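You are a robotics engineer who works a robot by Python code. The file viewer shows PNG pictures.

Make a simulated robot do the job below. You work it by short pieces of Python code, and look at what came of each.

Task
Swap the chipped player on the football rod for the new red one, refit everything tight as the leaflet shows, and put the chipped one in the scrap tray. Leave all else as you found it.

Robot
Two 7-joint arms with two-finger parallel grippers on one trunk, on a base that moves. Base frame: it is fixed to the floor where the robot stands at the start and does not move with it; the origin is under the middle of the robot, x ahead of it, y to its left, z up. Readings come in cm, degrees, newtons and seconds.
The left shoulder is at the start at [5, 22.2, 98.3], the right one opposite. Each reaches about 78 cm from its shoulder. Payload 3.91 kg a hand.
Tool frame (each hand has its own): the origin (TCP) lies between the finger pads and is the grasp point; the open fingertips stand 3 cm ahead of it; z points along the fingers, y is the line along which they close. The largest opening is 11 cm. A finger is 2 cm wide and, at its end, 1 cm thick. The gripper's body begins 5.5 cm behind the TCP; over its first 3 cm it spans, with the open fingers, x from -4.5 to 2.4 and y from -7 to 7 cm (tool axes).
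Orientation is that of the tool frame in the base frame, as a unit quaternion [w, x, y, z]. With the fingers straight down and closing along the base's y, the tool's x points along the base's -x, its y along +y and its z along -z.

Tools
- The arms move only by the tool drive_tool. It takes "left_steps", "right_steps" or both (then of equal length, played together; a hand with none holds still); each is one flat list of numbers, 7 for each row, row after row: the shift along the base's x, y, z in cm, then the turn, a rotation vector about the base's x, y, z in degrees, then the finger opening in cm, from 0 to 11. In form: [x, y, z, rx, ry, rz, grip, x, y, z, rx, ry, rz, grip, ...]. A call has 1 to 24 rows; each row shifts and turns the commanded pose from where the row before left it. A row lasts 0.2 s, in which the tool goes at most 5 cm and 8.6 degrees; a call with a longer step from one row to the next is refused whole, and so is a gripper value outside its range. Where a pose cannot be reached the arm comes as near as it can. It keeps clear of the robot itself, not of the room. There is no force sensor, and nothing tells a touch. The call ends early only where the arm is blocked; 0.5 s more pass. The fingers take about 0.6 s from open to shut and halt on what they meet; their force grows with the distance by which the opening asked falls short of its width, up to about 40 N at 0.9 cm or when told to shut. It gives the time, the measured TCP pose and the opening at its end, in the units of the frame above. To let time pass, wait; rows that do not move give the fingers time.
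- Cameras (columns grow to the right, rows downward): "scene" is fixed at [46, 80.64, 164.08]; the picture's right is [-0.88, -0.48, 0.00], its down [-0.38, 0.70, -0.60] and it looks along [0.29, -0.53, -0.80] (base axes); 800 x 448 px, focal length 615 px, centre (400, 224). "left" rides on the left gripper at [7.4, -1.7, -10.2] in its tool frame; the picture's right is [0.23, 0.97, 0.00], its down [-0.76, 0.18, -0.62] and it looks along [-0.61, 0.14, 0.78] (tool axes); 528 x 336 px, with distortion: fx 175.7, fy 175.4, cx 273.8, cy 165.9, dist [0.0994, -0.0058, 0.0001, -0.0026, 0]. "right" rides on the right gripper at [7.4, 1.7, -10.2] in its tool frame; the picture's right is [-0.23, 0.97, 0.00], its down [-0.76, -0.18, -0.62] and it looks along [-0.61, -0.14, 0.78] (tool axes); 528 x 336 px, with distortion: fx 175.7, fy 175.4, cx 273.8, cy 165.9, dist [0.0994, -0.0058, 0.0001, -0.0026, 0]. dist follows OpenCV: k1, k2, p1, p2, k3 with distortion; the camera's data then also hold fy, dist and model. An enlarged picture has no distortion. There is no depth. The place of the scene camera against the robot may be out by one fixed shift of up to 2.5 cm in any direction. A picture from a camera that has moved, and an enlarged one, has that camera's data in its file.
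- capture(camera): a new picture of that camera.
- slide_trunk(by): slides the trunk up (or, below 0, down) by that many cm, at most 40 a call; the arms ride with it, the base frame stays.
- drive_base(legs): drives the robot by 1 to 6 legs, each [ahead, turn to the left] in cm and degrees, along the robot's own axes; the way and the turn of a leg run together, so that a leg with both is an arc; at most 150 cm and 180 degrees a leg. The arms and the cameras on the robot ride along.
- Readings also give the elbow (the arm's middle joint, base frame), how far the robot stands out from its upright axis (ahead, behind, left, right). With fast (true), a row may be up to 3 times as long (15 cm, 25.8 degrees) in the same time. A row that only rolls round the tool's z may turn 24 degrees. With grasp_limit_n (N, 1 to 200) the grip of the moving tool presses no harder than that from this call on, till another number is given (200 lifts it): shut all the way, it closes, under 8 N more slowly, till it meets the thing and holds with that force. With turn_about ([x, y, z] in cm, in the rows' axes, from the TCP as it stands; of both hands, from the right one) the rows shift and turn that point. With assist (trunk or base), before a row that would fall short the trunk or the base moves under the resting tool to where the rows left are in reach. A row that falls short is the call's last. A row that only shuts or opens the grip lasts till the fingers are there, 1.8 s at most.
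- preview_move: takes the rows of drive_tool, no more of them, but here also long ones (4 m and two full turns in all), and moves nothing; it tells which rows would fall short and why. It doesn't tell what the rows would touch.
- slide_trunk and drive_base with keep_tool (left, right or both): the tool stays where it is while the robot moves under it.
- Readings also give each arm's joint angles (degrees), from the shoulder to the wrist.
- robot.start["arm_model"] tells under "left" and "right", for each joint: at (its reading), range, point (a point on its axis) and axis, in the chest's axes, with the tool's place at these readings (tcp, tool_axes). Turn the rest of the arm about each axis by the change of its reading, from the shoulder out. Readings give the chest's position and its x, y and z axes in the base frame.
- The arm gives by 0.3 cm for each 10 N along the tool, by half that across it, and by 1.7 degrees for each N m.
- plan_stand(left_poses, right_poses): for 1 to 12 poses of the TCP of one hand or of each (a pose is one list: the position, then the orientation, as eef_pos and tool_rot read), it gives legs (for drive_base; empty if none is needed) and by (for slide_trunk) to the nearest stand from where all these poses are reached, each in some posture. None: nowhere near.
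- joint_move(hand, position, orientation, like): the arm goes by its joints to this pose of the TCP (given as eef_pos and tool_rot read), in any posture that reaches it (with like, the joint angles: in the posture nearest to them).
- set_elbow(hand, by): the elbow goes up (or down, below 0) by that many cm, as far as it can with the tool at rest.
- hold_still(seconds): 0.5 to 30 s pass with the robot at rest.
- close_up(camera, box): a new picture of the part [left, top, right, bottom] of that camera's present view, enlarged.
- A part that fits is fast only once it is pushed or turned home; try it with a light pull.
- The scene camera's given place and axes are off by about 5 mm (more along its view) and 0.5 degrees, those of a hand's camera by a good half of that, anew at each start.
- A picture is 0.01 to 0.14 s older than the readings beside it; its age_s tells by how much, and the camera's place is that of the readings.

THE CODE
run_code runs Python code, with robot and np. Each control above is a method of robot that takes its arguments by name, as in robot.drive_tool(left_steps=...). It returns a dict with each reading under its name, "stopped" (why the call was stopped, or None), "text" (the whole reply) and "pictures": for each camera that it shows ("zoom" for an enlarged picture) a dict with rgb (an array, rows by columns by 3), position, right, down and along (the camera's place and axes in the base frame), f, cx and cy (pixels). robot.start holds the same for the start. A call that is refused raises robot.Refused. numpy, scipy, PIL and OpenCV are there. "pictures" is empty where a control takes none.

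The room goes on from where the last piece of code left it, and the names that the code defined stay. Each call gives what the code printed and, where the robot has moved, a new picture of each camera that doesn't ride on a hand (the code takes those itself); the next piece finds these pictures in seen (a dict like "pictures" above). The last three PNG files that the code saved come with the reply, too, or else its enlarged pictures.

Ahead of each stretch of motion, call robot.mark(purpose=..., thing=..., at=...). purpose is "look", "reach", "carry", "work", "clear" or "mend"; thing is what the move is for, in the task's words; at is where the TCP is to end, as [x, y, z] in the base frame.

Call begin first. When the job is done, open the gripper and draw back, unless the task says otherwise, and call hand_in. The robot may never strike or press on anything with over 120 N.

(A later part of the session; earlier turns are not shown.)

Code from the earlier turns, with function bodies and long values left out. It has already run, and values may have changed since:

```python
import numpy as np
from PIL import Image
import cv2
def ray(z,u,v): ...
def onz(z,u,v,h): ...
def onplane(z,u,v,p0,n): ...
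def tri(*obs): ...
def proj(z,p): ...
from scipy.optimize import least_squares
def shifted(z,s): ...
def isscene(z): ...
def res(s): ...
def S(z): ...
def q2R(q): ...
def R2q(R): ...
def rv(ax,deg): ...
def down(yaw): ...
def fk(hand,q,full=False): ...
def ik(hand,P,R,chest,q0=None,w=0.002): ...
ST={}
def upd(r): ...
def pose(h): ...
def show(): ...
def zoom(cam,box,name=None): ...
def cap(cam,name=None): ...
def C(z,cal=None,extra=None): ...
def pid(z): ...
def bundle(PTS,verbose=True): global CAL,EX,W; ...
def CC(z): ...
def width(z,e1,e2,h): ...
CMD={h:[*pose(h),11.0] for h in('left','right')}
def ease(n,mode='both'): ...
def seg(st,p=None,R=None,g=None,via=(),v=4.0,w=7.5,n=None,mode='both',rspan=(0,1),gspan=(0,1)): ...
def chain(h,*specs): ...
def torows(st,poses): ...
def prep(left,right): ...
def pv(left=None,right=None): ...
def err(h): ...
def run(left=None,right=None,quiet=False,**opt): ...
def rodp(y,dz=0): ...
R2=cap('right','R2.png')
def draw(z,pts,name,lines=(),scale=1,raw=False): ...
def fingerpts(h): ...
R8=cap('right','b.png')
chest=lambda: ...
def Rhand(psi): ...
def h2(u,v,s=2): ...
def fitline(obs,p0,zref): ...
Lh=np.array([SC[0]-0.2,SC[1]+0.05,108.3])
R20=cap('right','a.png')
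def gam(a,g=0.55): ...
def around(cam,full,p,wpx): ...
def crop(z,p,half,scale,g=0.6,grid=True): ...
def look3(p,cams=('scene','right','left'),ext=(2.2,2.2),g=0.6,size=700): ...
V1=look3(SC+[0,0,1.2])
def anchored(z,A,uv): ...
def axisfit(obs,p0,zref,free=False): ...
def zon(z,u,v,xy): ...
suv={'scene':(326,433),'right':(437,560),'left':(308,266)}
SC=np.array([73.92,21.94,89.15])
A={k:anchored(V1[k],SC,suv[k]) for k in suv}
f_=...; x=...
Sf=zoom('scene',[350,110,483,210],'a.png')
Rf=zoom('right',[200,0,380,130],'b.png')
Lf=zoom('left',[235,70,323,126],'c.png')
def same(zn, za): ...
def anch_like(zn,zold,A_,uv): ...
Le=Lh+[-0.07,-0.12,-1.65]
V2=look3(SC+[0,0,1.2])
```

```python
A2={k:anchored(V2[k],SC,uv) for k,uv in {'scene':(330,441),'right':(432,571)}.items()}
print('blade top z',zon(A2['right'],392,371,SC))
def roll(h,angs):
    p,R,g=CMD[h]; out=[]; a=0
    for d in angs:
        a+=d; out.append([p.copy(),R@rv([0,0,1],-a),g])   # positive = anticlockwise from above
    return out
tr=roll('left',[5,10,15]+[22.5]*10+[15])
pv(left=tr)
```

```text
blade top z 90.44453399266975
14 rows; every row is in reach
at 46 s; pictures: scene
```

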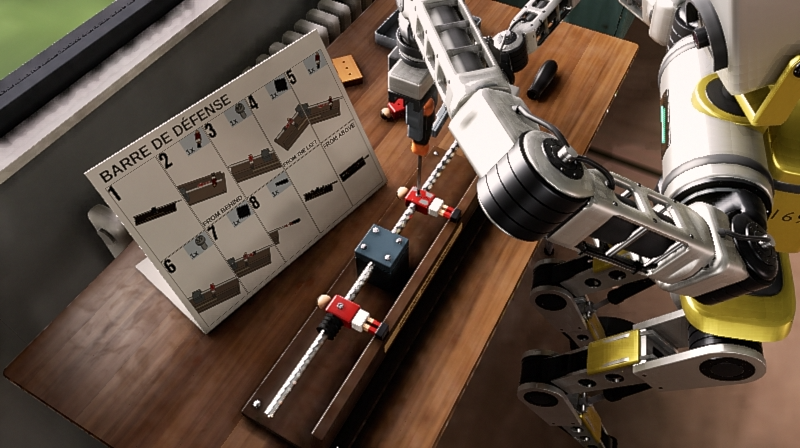

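```python
run(left=roll('left',[5,10,15,20,20,20]))
V3=look3(SC+[0,0,1.2])
```

```text
left pos [73.76, 21.8, 106.56] err [ 0.155 -0.073 -0.09 ] [-0.381 -0.406  0.161] grip 2.89 q [133.5, 16.7, -115.8, 82.3, -47.9, 86.7, -50.1] t 47.6
at 48 s; pictures: scene, a.png, b.png, c.png
```

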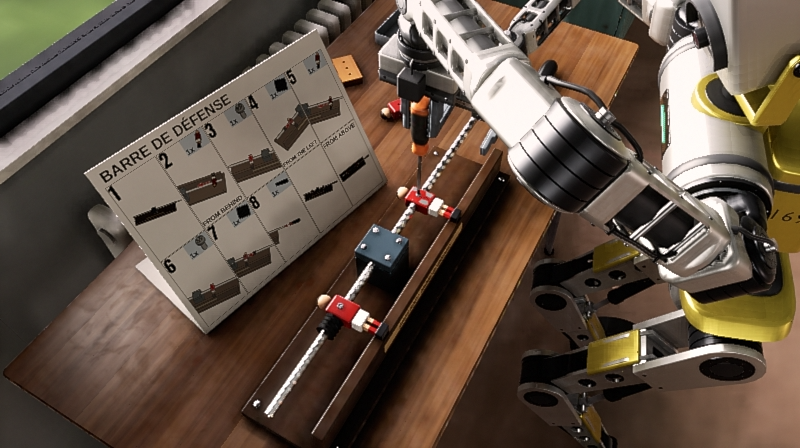

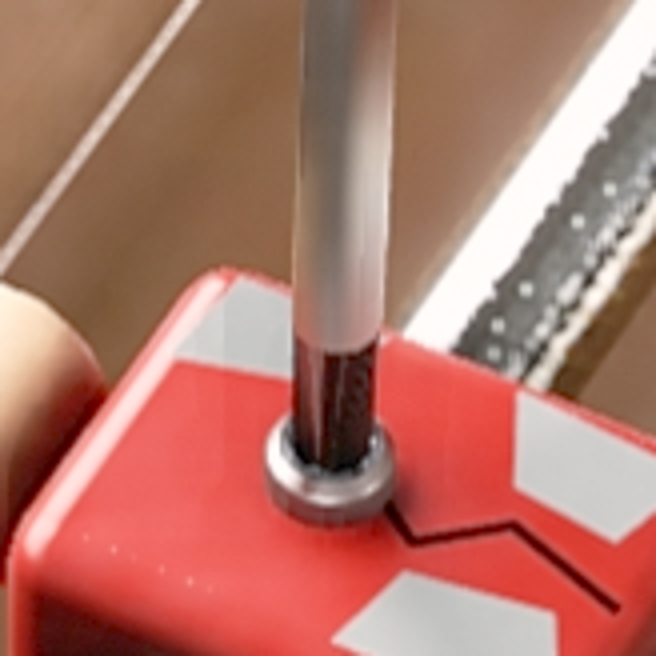

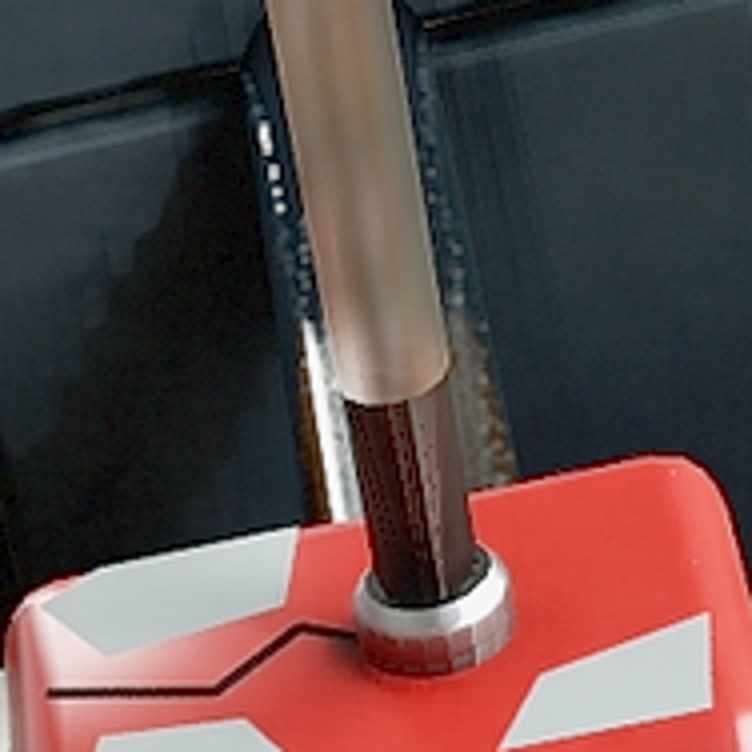

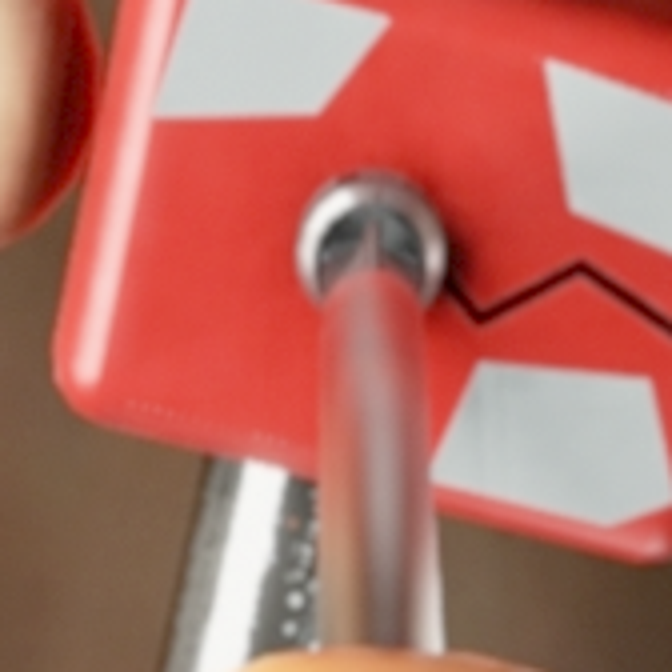

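```python
def side(zs_,box,name,scale=3):
    ims=[Image.fromarray(z['rgb']).crop(box).resize(((box[2]-box[0])*scale,(box[3]-box[1])*scale),Image.BICUBIC) for z in zs_]
    im=Image.new('RGB',(sum(i.width for i in ims),ims[0].height)); x=0
    for i in ims: im.paste(i,(x,0)); x+=i.width
    im.save(name)
side([V2['right'],V3['right']],(330,510,550,700),'a.png')
d=np.abs(V2['right']['rgb'].astype(int)-V3['right']['rgb'].astype(int)).sum(2); Image.fromarray(np.clip(d*2,0,255).astype(np.uint8)).save('b.png')
```

```text
at 48 s; pictures: a.png, b.png
```

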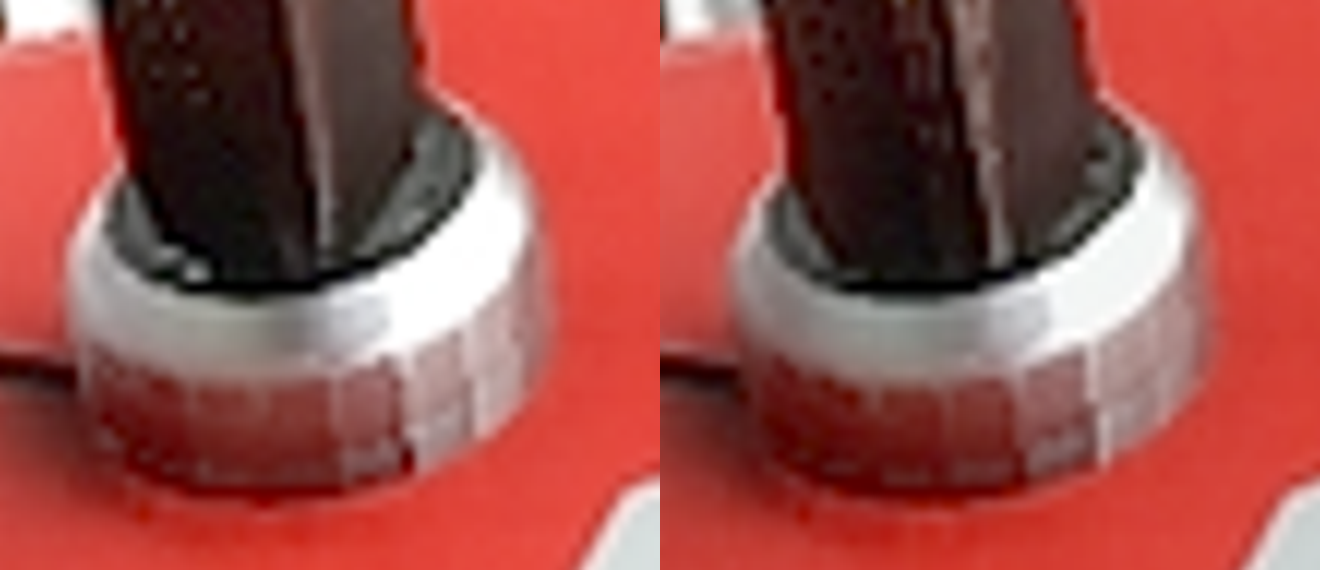

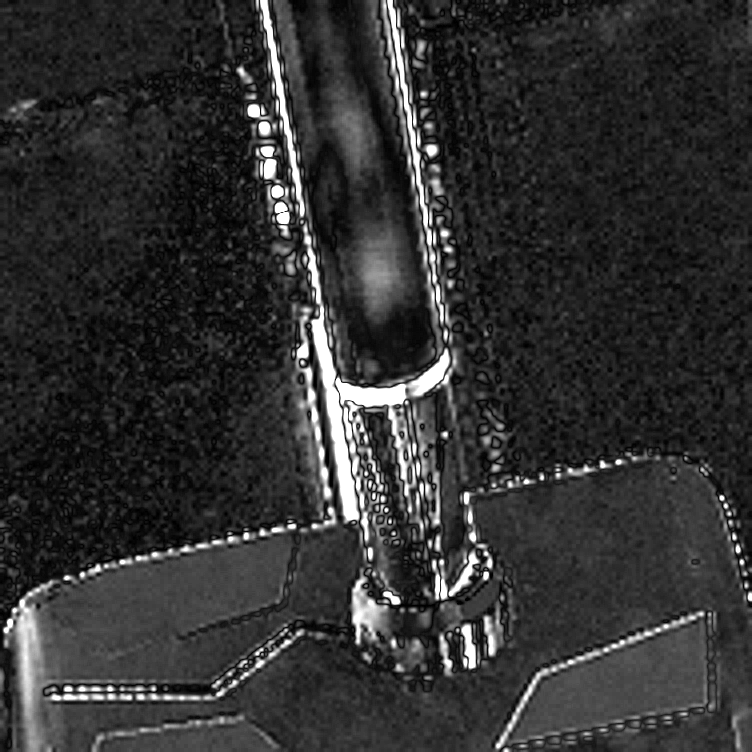

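```python
tr=chain('left',dict(p=CMD['left'][0]+[0,0,-0.08],n=1))
sv=CMD['left']; CMD['left']=tr[-1]; tr+=roll('left',[12,21,21,21,21,21,21,21,21]); CMD['left']=sv
run(left=tr)
V4=look3(SC+[0,0,1.2])
```

```text
left pos [73.8, 21.95, 106.62] err [0.195 0.077 0.05 ] [ 0.105 -0.568  0.323] grip 2.89 q [140.7, 12.2, -127.3, 82.3, -38.2, 81.2, 124.0] t 50.1
at 50 s; pictures: scene, a.png, b.png, c.png
```

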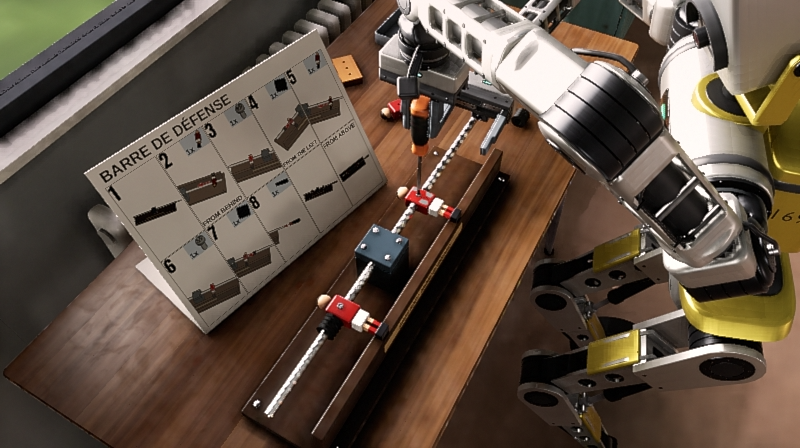

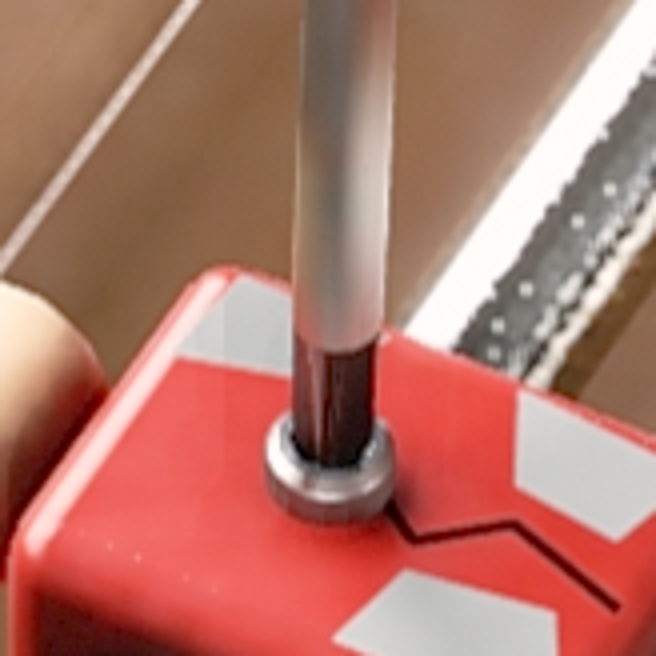

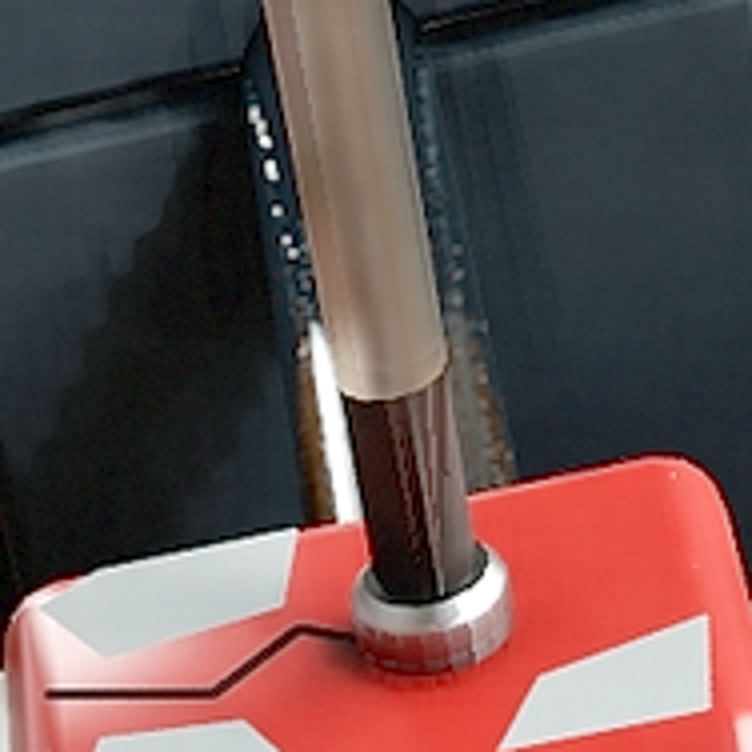

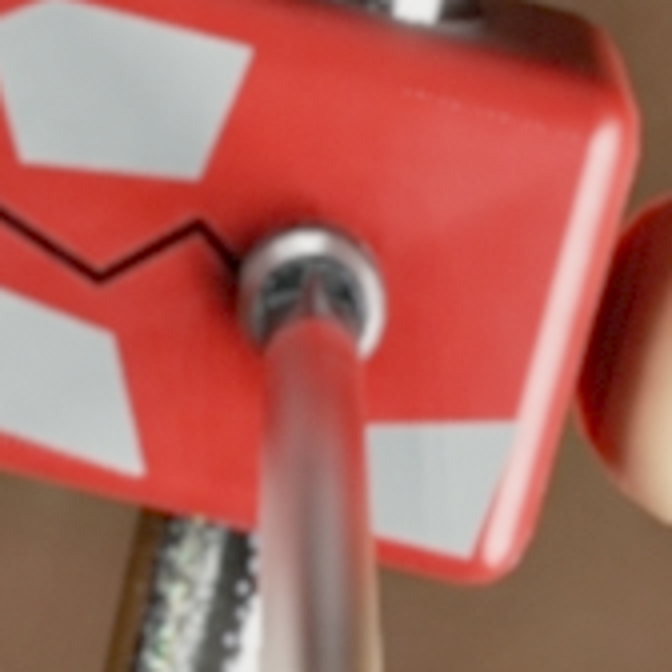

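```python
side([V2['right'],V3['right'],V4['right']],(330,510,550,700),'a.png',2)
def shiftof(za,zb,box,m=40):
    a_=cv2.cvtColor(za['rgb'],cv2.COLOR_RGB2GRAY).astype(np.float32); b_=cv2.cvtColor(zb['rgb'],cv2.COLOR_RGB2GRAY).astype(np.float32)
    t=a_[box[1]:box[3],box[0]:box[2]]; x0=max(0,box[0]-m); y0=max(0,box[1]-m); s=b_[y0:box[3]+m,x0:box[2]+m]
    r=cv2.matchTemplate(s,t,cv2.TM_CCOEFF_NORMED); _,mx,_,l=cv2.minMaxLoc(r); return l[0]+x0-box[0],l[1]+y0-box[1],round(mx,2)
for V in(V3,V4): print('player',shiftof(V2['right'],V['right'],(60,580,330,720)),'head',shiftof(V2['right'],V['right'],(350,585,520,640)),'shaft',shiftof(V2['right'],V['right'],(330,340,450,420)))
print(V2['right']['f']/np.linalg.norm(V2['right']['position']-SC))
```

```text
player (0, 1, 1.0) head (0, 0, 0.97) shaft (5, 16, 0.93)
player (0, 2, 0.99) head (0, -4, 0.96) shaft (3, 11, 0.96)
167.55229541660358
at 50 s; pictures: a.png
```

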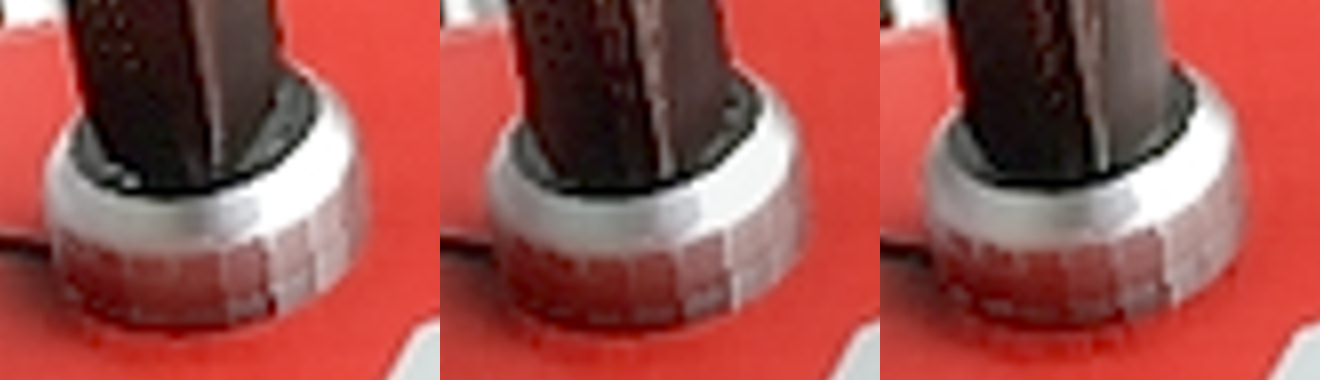

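```python
def build(h,*items):
    sv=CMD[h]; out=[]
    for it in items:
        o=chain(h,it) if isinstance(it,dict) else roll(h,it)
        out+=o; CMD[h]=o[-1]
    CMD[h]=sv; return out
BACK=[-15]+[-24+1e-3]*10+[-15-1e-2]
FWD=[10,18]+[23]*10+[12]
print(sum(BACK),sum(FWD))
Lxy=CMD['left'][0][:2].copy()
run(left=build('left',dict(p=[*Lxy,107.35],n=2,mode='lin'),BACK))
V5=look3(SC+[0,0,1.2])
```

```text
-270.0 270
left pos [73.62, 21.81, 107.23] err [ 0.015 -0.063 -0.12 ] [ 0.158 -0.229  0.114] grip 2.89 q [116.1, 19.9, -88.8, 81.3, -67.3, 103.4, -130.6] t 53.3
at 53 s; pictures: scene, a.png, b.png, c.png
```

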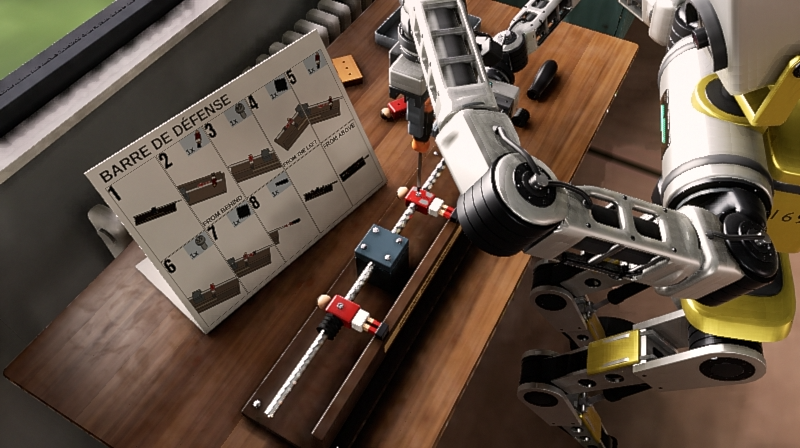

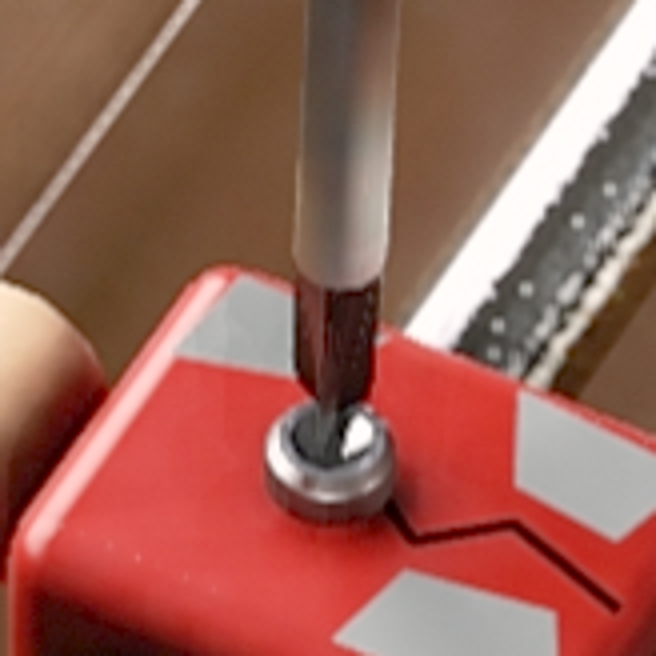

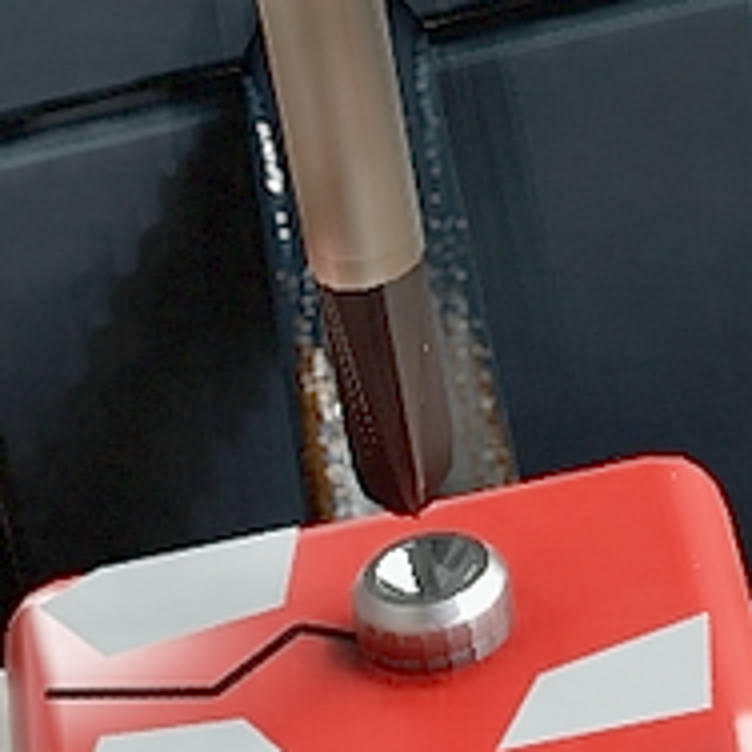

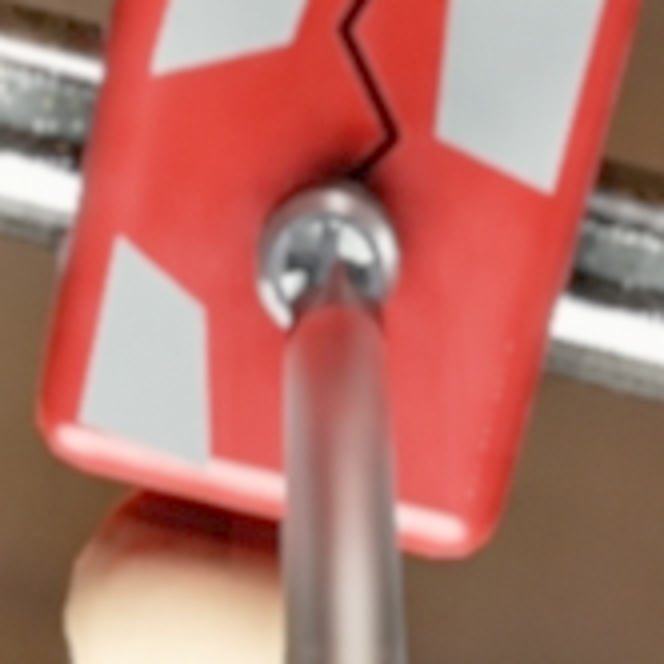

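```python
def rect(z,c,half=0.7,n=350,raw=False):
    zc=z if raw else CC(z)
    src=np.float32([proj(zc,np.array(c)+[dx,dy,0]) for dx,dy in[(-half,half),(half,half),(half,-half),(-half,-half)]])
    H=cv2.getPerspectiveTransform(np.float32([[0,0],[n,0],[n,n],[0,n]]),src)
    return cv2.warpPerspective(z['rgb'],H,(n,n),flags=cv2.INTER_CUBIC|cv2.WARP_INVERSE_MAP)
ims=[rect(anchored(V1['right'],SC,suv['right']),SC,raw=True),rect(anchored(V5['right'],SC,(432,567)),SC,raw=True),rect(anchored(V5['left'],SC,(328,268)),SC,raw=True),rect(anchored(V1['left'],SC,suv['left']),SC,raw=True)]
Image.fromarray(np.hstack(ims)).save('a.png')
```

```text
at 53 s; pictures: a.png
```

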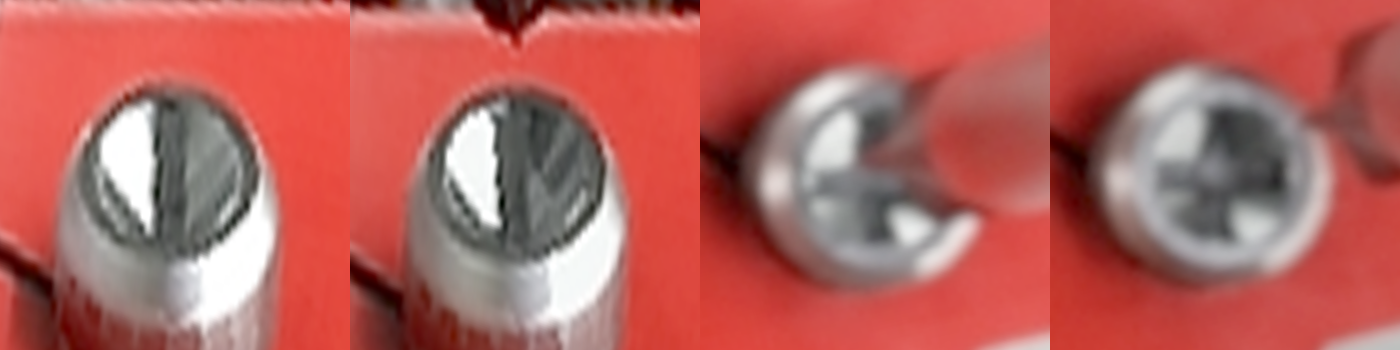

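```python
uv=proj(C(R20),SC+[0,0,1.0]); RBOX=[round(uv[0]-44),round(uv[1]-28),round(uv[0]+44),round(uv[1]+28)]; print(RBOX)
def mon():
    z=zoom('right',RBOX); u0,v0=264-80,167-100
    im=Image.fromarray(gam(z['rgb'],0.6)).crop((u0,v0,u0+160,v0+200)).resize((480,600),Image.BICUBIC)
    z2=dict(z); z2['rgb']=np.array(im); z2['f']=z['f']*3; z2['cx']=(z['cx']-u0+0.5)*3-0.5; z2['cy']=(z['cy']-v0+0.5)*3-0.5
    return z2
M=[mon()]
turns=0.75
def zseat(turns): return 106.70-0.044+0.07*turns-0.008
def stroke(back=True):
    global turns
    zs_=zseat(turns)-0.11
    items=([BACK] if back else [])+[dict(p=[*Lxy,zs_],n=3,mode='lin')]
    if back:
        run(left=build('left',*items),quiet=True); items=[]
    turns+=0.75
    run(left=build('left',*items,FWD,dict(p=[*Lxy,zseat(turns)+0.7],n=2,mode='lin')))
    M.append(mon())
stroke(False); stroke()
Image.fromarray(np.hstack([m['rgb'] for m in M])).save('a.png')
```

```text
[248, 81, 336, 137]
left pos [73.68, 21.89, 107.23] err [ 0.075  0.017 -0.223] [-0.138  0.    -0.   ] grip 2.89 q [140.2, 12.6, -125.7, 81.2, -38.7, 83.2, 124.0] t 57.3
left pos [73.7, 21.9, 107.47] err [ 0.095  0.027 -0.036] [-0.138 -0.162 -0.163] grip 2.89 q [141.4, 11.9, -127.3, 81.0, -36.9, 82.7, 122.8] t 64.5
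at 65 s; pictures: scene, a.png
```

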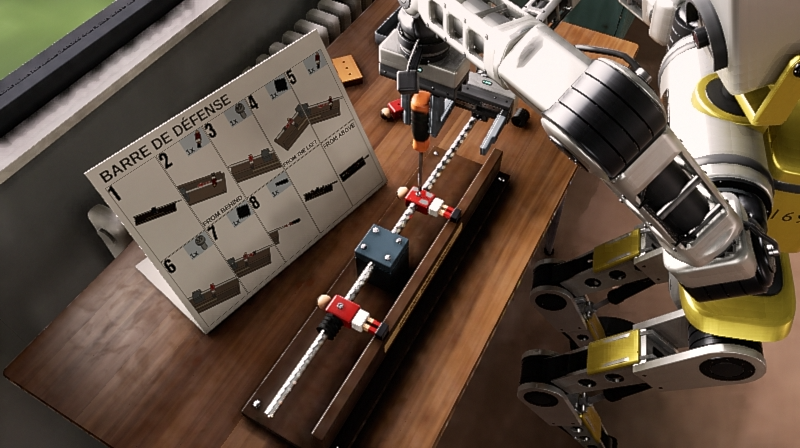

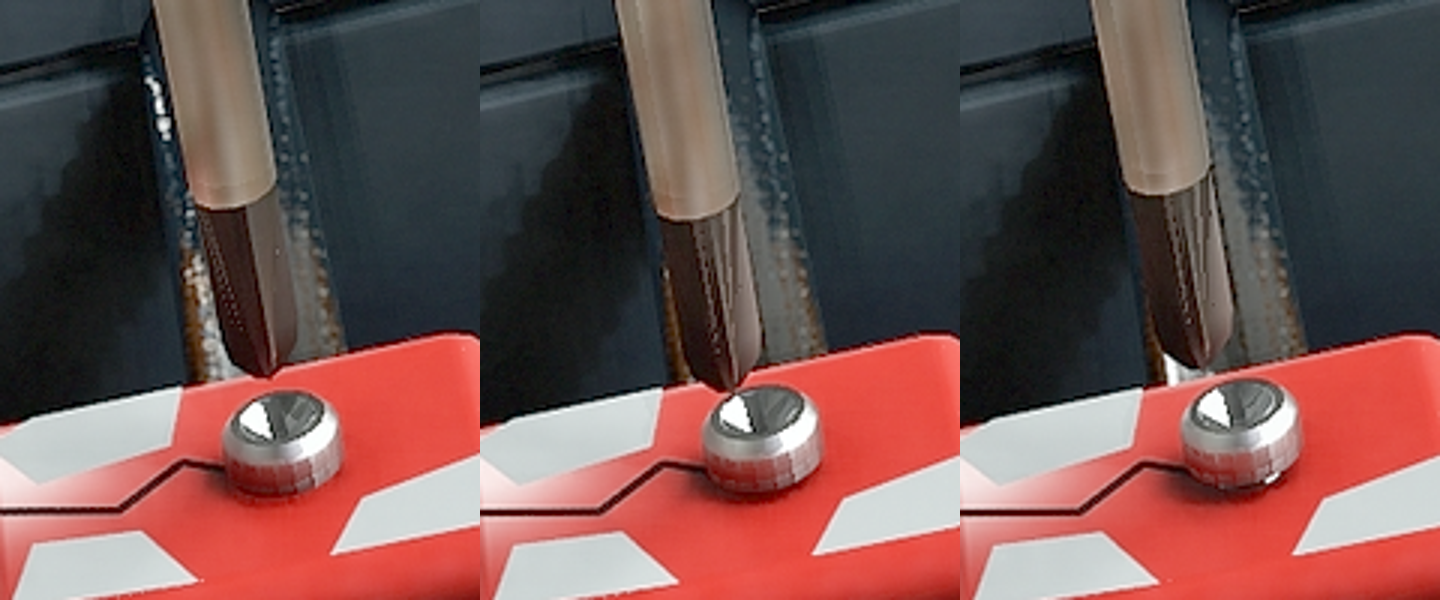

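```python
def rise(m):
    p=shiftof(M[0],m,(20,420,180,590),20); h=shiftof(M[0],m,(220,400,346,460),120)
    return round((p[1]-h[1])/(125.7*0.82),3),h[0]-p[0],h[2]
print([rise(m) for m in M])
V6=look3(SC+[0,0,1.2])
```

```text
[(0.0, 0, 1.0), (0.068, -1, 0.97), (0.136, -1, 0.95)]
at 65 s; pictures: a.png, b.png, c.png
```

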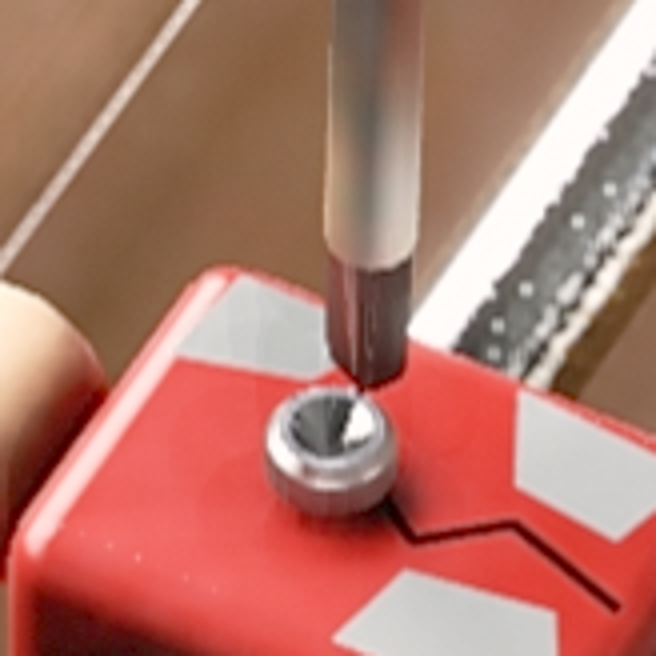

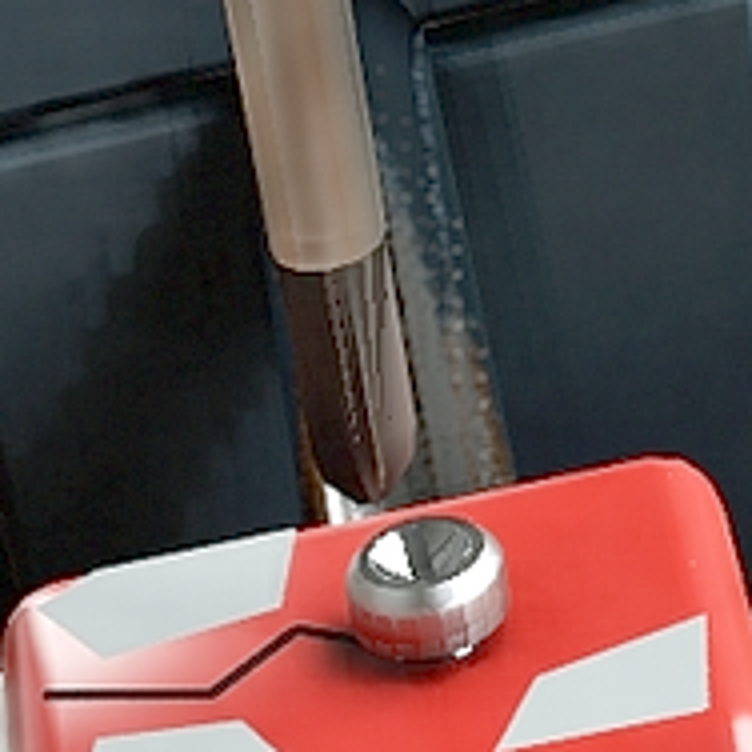

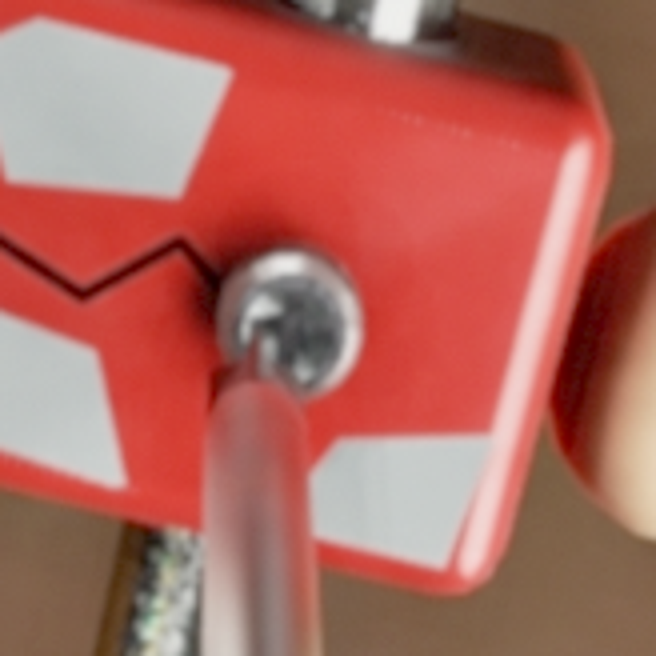

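```python
def tipoff(V,anch,pts,apex,dz=0):
    c=SC+[0,0,dz]; A={k:anchored(V[k],c,anch[k]) for k in anch}
    x,f_=axisfit([(A[k],*p) for k in pts for p in pts[k]],c,90)
    return np.r_[x[:2]-c[:2],zon(A['right'],*apex,x)-c[2]],f_
print('yaw0',*tipoff(V5,{'scene':(330,436),'right':(432,567),'left':(328,268)},{'scene':[(345,150),(335,360)],'right':[(341,120),(400,460)],'left':[(337,400)]},(415,517),0.05))
print('yaw270',*tipoff(V6,{'scene':(331,422),'right':(423,551),'left':(296,328)},{'scene':[(374,150),(368,340)],'right':[(305,120),(363,440)],'left':[(255,450)]},(372,503),0.18))
```

```text
yaw0 [-0.061  0.03   0.324] [-0.011 -0.028 -0.023 -0.017  0.018 -0.003 -0.008]
yaw270 [-0.238 -0.055  0.408] [-0.019 -0.008  0.006  0.012  0.043 -0.009 -0.001]
at 65 s; pictures: none, as the robot has not moved
```

```python
ET=np.array([-0.13,-0.05,0])
PIV=Lxy+[0.19,-0.08]
def rollp(st,angs):
    p,R,g=st; c=p+R@ET; out=[]; a=0
    for d in angs:
        a+=d; R2=R@rv([0,0,1],-a); out.append([c-R2@ET,R2,g])
    return out
def buildp(*items):
    st=CMD['left']; out=[]
    for it in items:
        if isinstance(it,dict):
            it=dict(it); it['p']=np.array(it['p'])-st[1]@ET; o=seg(st,**it)
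        else: o=rollp(st,it)
        out+=o; st=o[-1]
    return out
def runp(tr,quiet=False):
    h='left'; assert len(tr)<=24
    f=lambda s:[s[0]+s[1]@ET,s[1],s[2]]
    rows=torows(f(CMD[h]),[f(s) for s in tr]); rows=[[0 if (i<3 and abs(x)<1e-7) else float(x) for i,x in enumerate(r_)] for r_ in rows]
    r=upd(robot.drive_tool(left_steps=[x for r_ in rows for x in r_],turn_about=(CMD[h][1]@ET).tolist())); CMD[h]=list(tr[-1])
    if r.get('stopped'): print(r['text'])
    if not quiet: print(h,'pos',ST[h+'_eef_pos'],'err',*err(h),'grip',ST[h+'_grip_width'],'q',ST[h+'_joint angles'],'t',ST['time_s'])
def zseat(turns): return 106.645+0.083*turns
def stroke():
    global turns
    runp(buildp(BACK,dict(p=[*PIV,zseat(turns)-0.11],n=3,mode='lin')),quiet=True)
    turns+=0.75
    runp(buildp(FWD,dict(p=[*PIV,zseat(turns)+0.7],n=2,mode='lin')))
    M.append(mon()); print(turns,rise(M[-1]))
stroke()
r_=rise(M[-1])
if 0.17<r_[0]<0.25 and r_[2]>0.85: stroke()
Image.fromarray(np.hstack([m['rgb'] for m in M[-3:]])).save('a.png')
```

```text
left pos [74.05, 21.91, 107.59] err [ 0.205 -0.013 -0.005] [0.105 0.243 0.001] grip 2.89 q [140.4, 11.7, -126.4, 79.6, -37.7, 83.9, 123.1] t 71.2
3.0 (0.194, -4, 0.95)
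left pos [74.0, 21.8, 107.64] err [ 0.155 -0.123 -0.017] [0.024 0.162 0.   ] grip 2.89 q [139.2, 12.5, -124.3, 79.5, -39.6, 84.9, 124.0] t 78.1
3.75 (0.262, -5, 0.92)
at 78 s; pictures: scene, a.png
```

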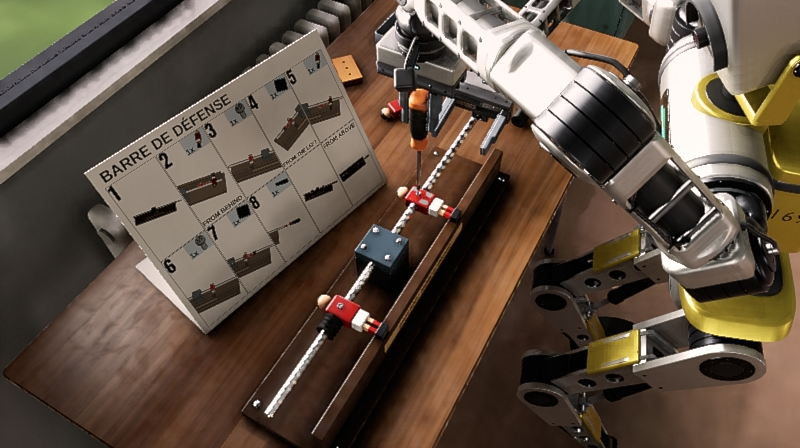

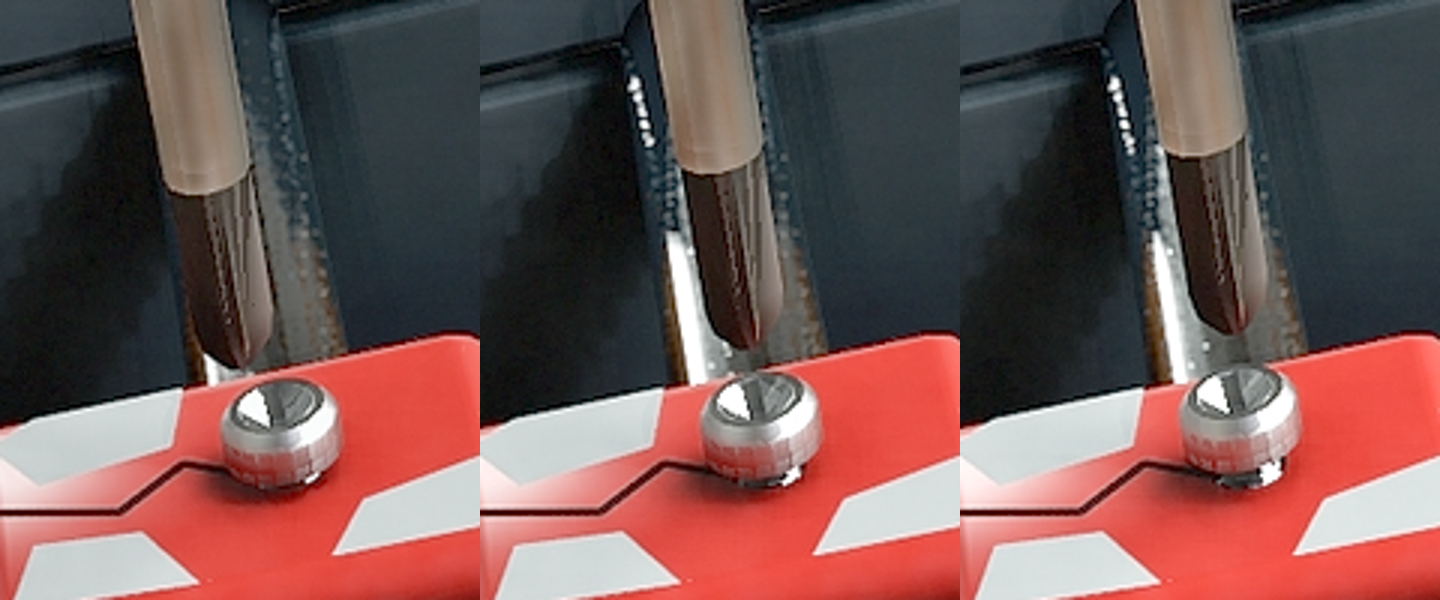

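```python
for i in range(2):
    prev=rise(M[-1])[0]; stroke(); r_=rise(M[-1])
    if not(0.04<r_[0]-prev<0.095 and r_[2]>0.8): break
Image.fromarray(np.hstack([m['rgb'] for m in M[-3:]])).save('a.png')
```

```text
left pos [73.89, 22.0, 107.76] err [0.045 0.077 0.041] [-0.057 -0.081 -0.162] grip 2.89 q [141.1, 11.4, -127.1, 79.5, -36.9, 83.6, 122.5] t 85.0
4.5 (0.33, -6, 0.9)
left pos [74.07, 21.99, 107.67] err [ 0.225  0.067 -0.111] [ 0.024  0.    -0.081] grip 2.89 q [140.1, 12.1, -125.7, 79.6, -38.4, 84.3, 123.2] t 91.6
5.25 (0.378, -8, 0.93)
at 92 s; pictures: scene, a.png
```

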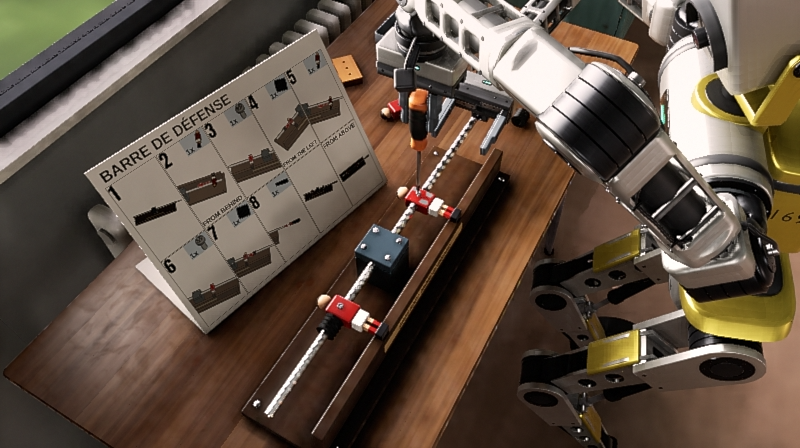

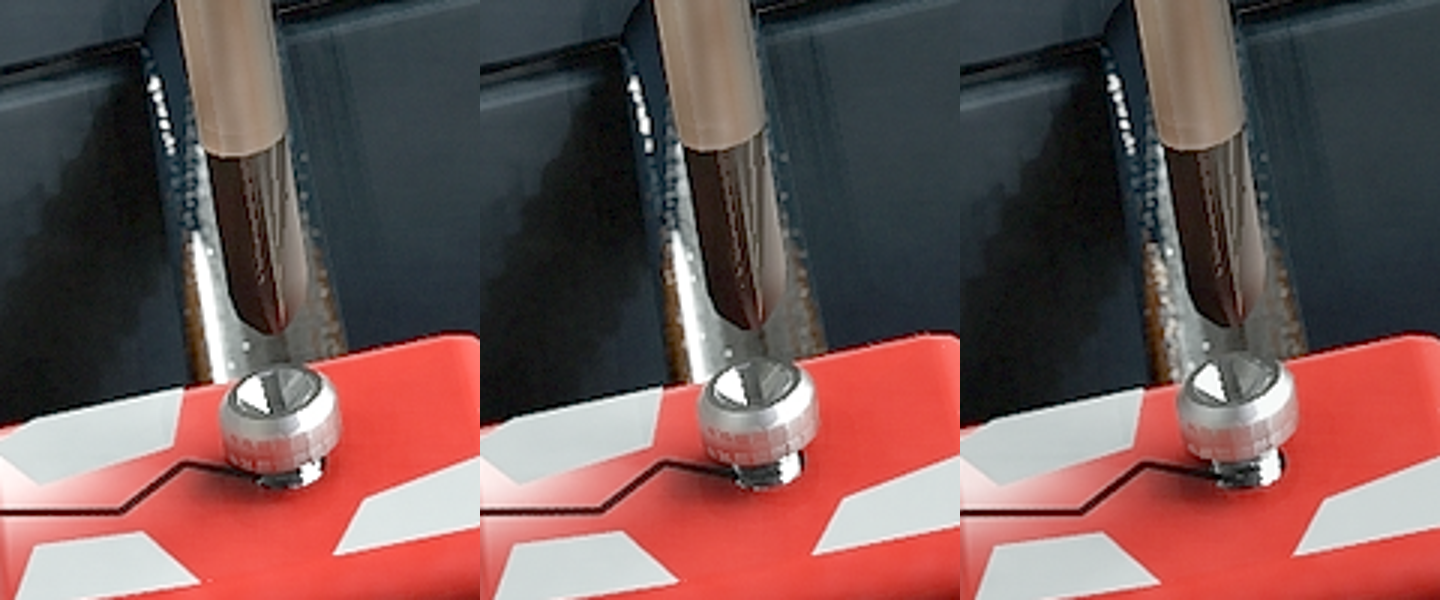

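```python
def zseat(turns): return 106.645+0.08*turns
stroke()
Image.fromarray(np.hstack([m['rgb'] for m in M[-3:]])).save('a.png')
```

```text
left pos [73.94, 21.95, 107.98] err [0.095 0.027 0.154] [-0.3    0.    -0.162] grip 2.89 q [141.1, 11.6, -127.2, 79.6, -36.7, 83.5, 122.1] t 98.3
6.0 (0.359, -7, 0.89)
at 98 s; pictures: scene, a.png
```

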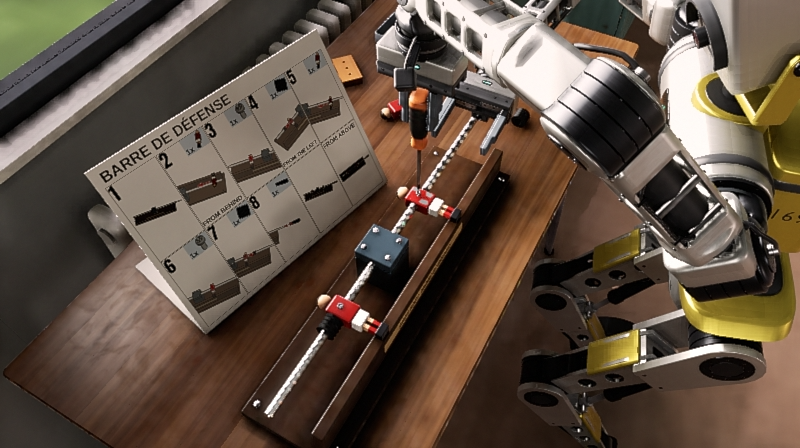

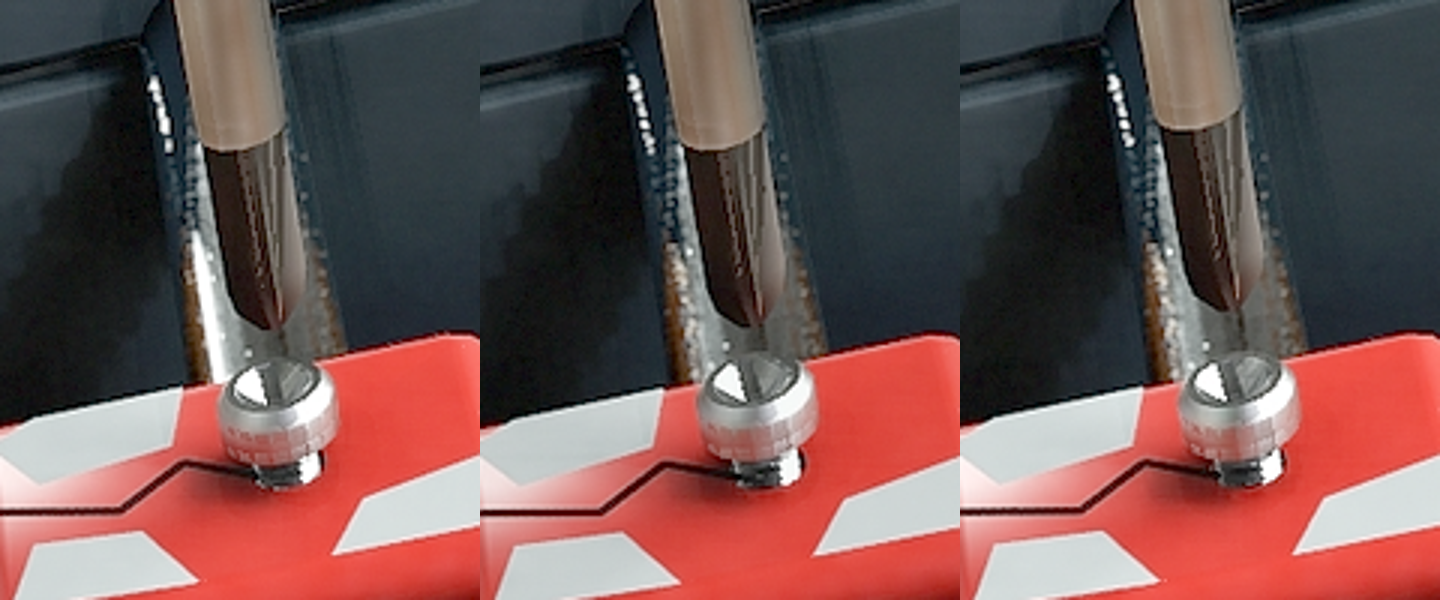

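```python
zt=zoom('scene',[480,60,800,400],'a.png'); zb=zoom('scene',[300,35,433,110],'b.png')
Rr_=cap('right','c.png'); show()
```

```text
left [73.94, 21.95, 107.98] [0.0, 0.708, 0.706, 0.0] grip 2.89 q [141.1, 11.6, -127.2, 79.6, -36.7, 83.5, 122.1] elb [48.88, 36.27, 128.69]
right [71.64, 9.31, 93.85] [-0.456, 0.54, 0.542, 0.454] grip 7.95 q [81.7, 62.2, -100.3, 124.0, -2.0, 11.8, -103.6] elb [64.54, -36.53, 103.71]
t 98.3 base [32.36, 4.53, 15.0] chest [32.27, 4.33, 106.38]
at 98 s; pictures: a.png, b.png, c.png
```

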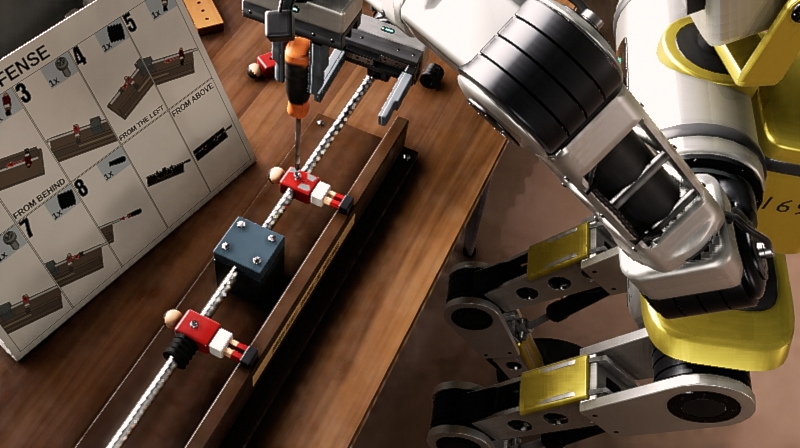

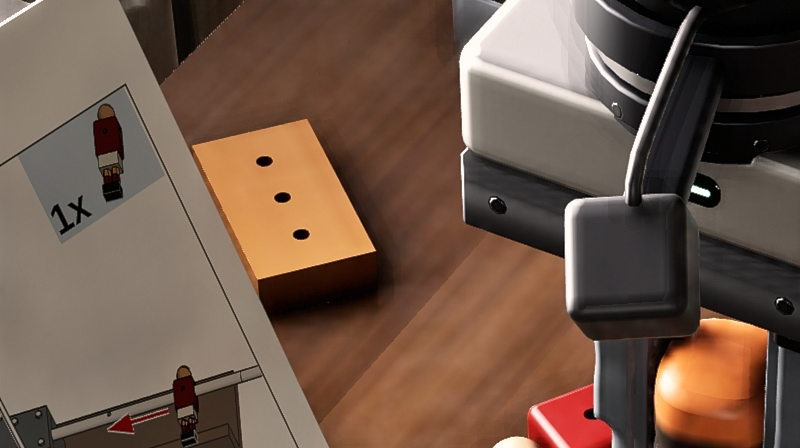

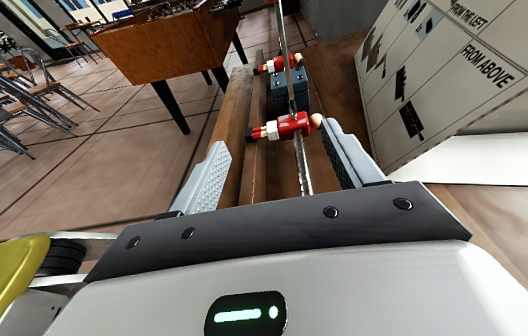

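```python
Rb=rv([0,0,1],15); ob=np.array([32.3,4.4,0])
rel=lambda p:Rb.T@(p-ob)
for nm,(u,v) in {'Lhip':(700,405),'Lknee':(450,432),'Rknee':(468,317),'pelvis':(645,325),'Lthigh yel':(522,410),'Rthigh yel':(528,275),'chestLED':(620,80)}.items():
    print(nm,[np.round(rel(onplane(CC(zt),u,v,ob+Rb@[0,y,0],Rb[:,1])),1).tolist() for y in ((20,16,12) if nm[0]=='L' or nm=='pelvis' else (-4,-8,-12) if nm[0]=='R' else (0,))])
print('pelvis in R2/R8/Rr_')
for z,(u,v) in((R2,(68,160)),(R8,(135,215)),(Rr_,(50,245))):
    o,d=ray(C(z),u,v); print([np.round(o+d*(x-o[0])/d[0],1).tolist() for x in(48,44,40)])
for ddx,h in[(0,15),(5,15),(7,15),(0,30),(0,35),(3,25),(4,25)]:
    cp=np.array([32.27+ddx*np.cos(np.radians((15+h)/2)),4.33+ddx*np.sin(np.radians((15+h)/2)),106.4])
    print(ddx,h,[ (np.round(q).tolist(),round(e,2)) for q,e in [ik('right',[104.78,-6.17,85.2],down(-90),(cp,h),[100,20,-100,40,-80,80,-60])]])
```

```text
Lhip [[-7.1, 20.0, 77.6], [-10.2, 16.0, 70.6], [-13.3, 12.0, 63.5]]
Lknee [[18.3, 20.0, 55.2], [17.3, 16.0, 46.3], [16.2, 12.0, 37.4]]
Rknee [[16.7, -4.0, 48.4], [15.9, -8.0, 42.0], [15.0, -12.0, 35.6]]
pelvis [[4.1, 20.0, 91.9], [1.9, 16.0, 86.0], [-0.3, 12.0, 80.0]]
Lthigh yel [[10.9, 20.0, 66.7], [9.2, 16.0, 58.8], [7.5, 12.0, 50.9]]
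Rthigh yel [[10.5, -4.0, 63.5], [9.3, -8.0, 57.9], [8.1, -12.0, 52.4]]
chestLED [[11.3, 0.0, 107.1]]
pelvis in R2/R8/Rr_
[[48.0, -7.8, 87.4], [44.0, -8.9, 84.7], [40.0, -10.0, 82.0]]
[[48.0, 6.9, 86.6], [44.0, 4.2, 84.0], [40.0, 1.5, 81.3]]
[[48.0, 8.8, 88.5], [44.0, 10.1, 86.3], [40.0, 11.3, 84.0]]
0 15 [([89.0, 10.0, -101.0, 8.0, -79.0, 84.0, -77.0], np.float64(3.4))]
5 15 [([91.0, 20.0, -102.0, 28.0, -79.0, 85.0, -67.0], np.float64(0.0))]
7 15 [([93.0, 28.0, -104.0, 44.0, -79.0, 83.0, -60.0], np.float64(0.0))]
0 30 [([91.0, 39.0, -103.0, 31.0, -79.0, 85.0, -68.0], np.float64(0.0))]
0 35 [([94.0, 51.0, -105.0, 43.0, -79.0, 83.0, -63.0], np.float64(0.0))]
3 25 [([93.0, 38.0, -104.0, 41.0, -79.0, 83.0, -63.0], np.float64(0.0))]
4 25 [([94.0, 41.0, -105.0, 47.0, -80.0, 83.0, -60.0], np.float64(0.0))]
at 98 s; pictures: none, as the robot has not moved
```

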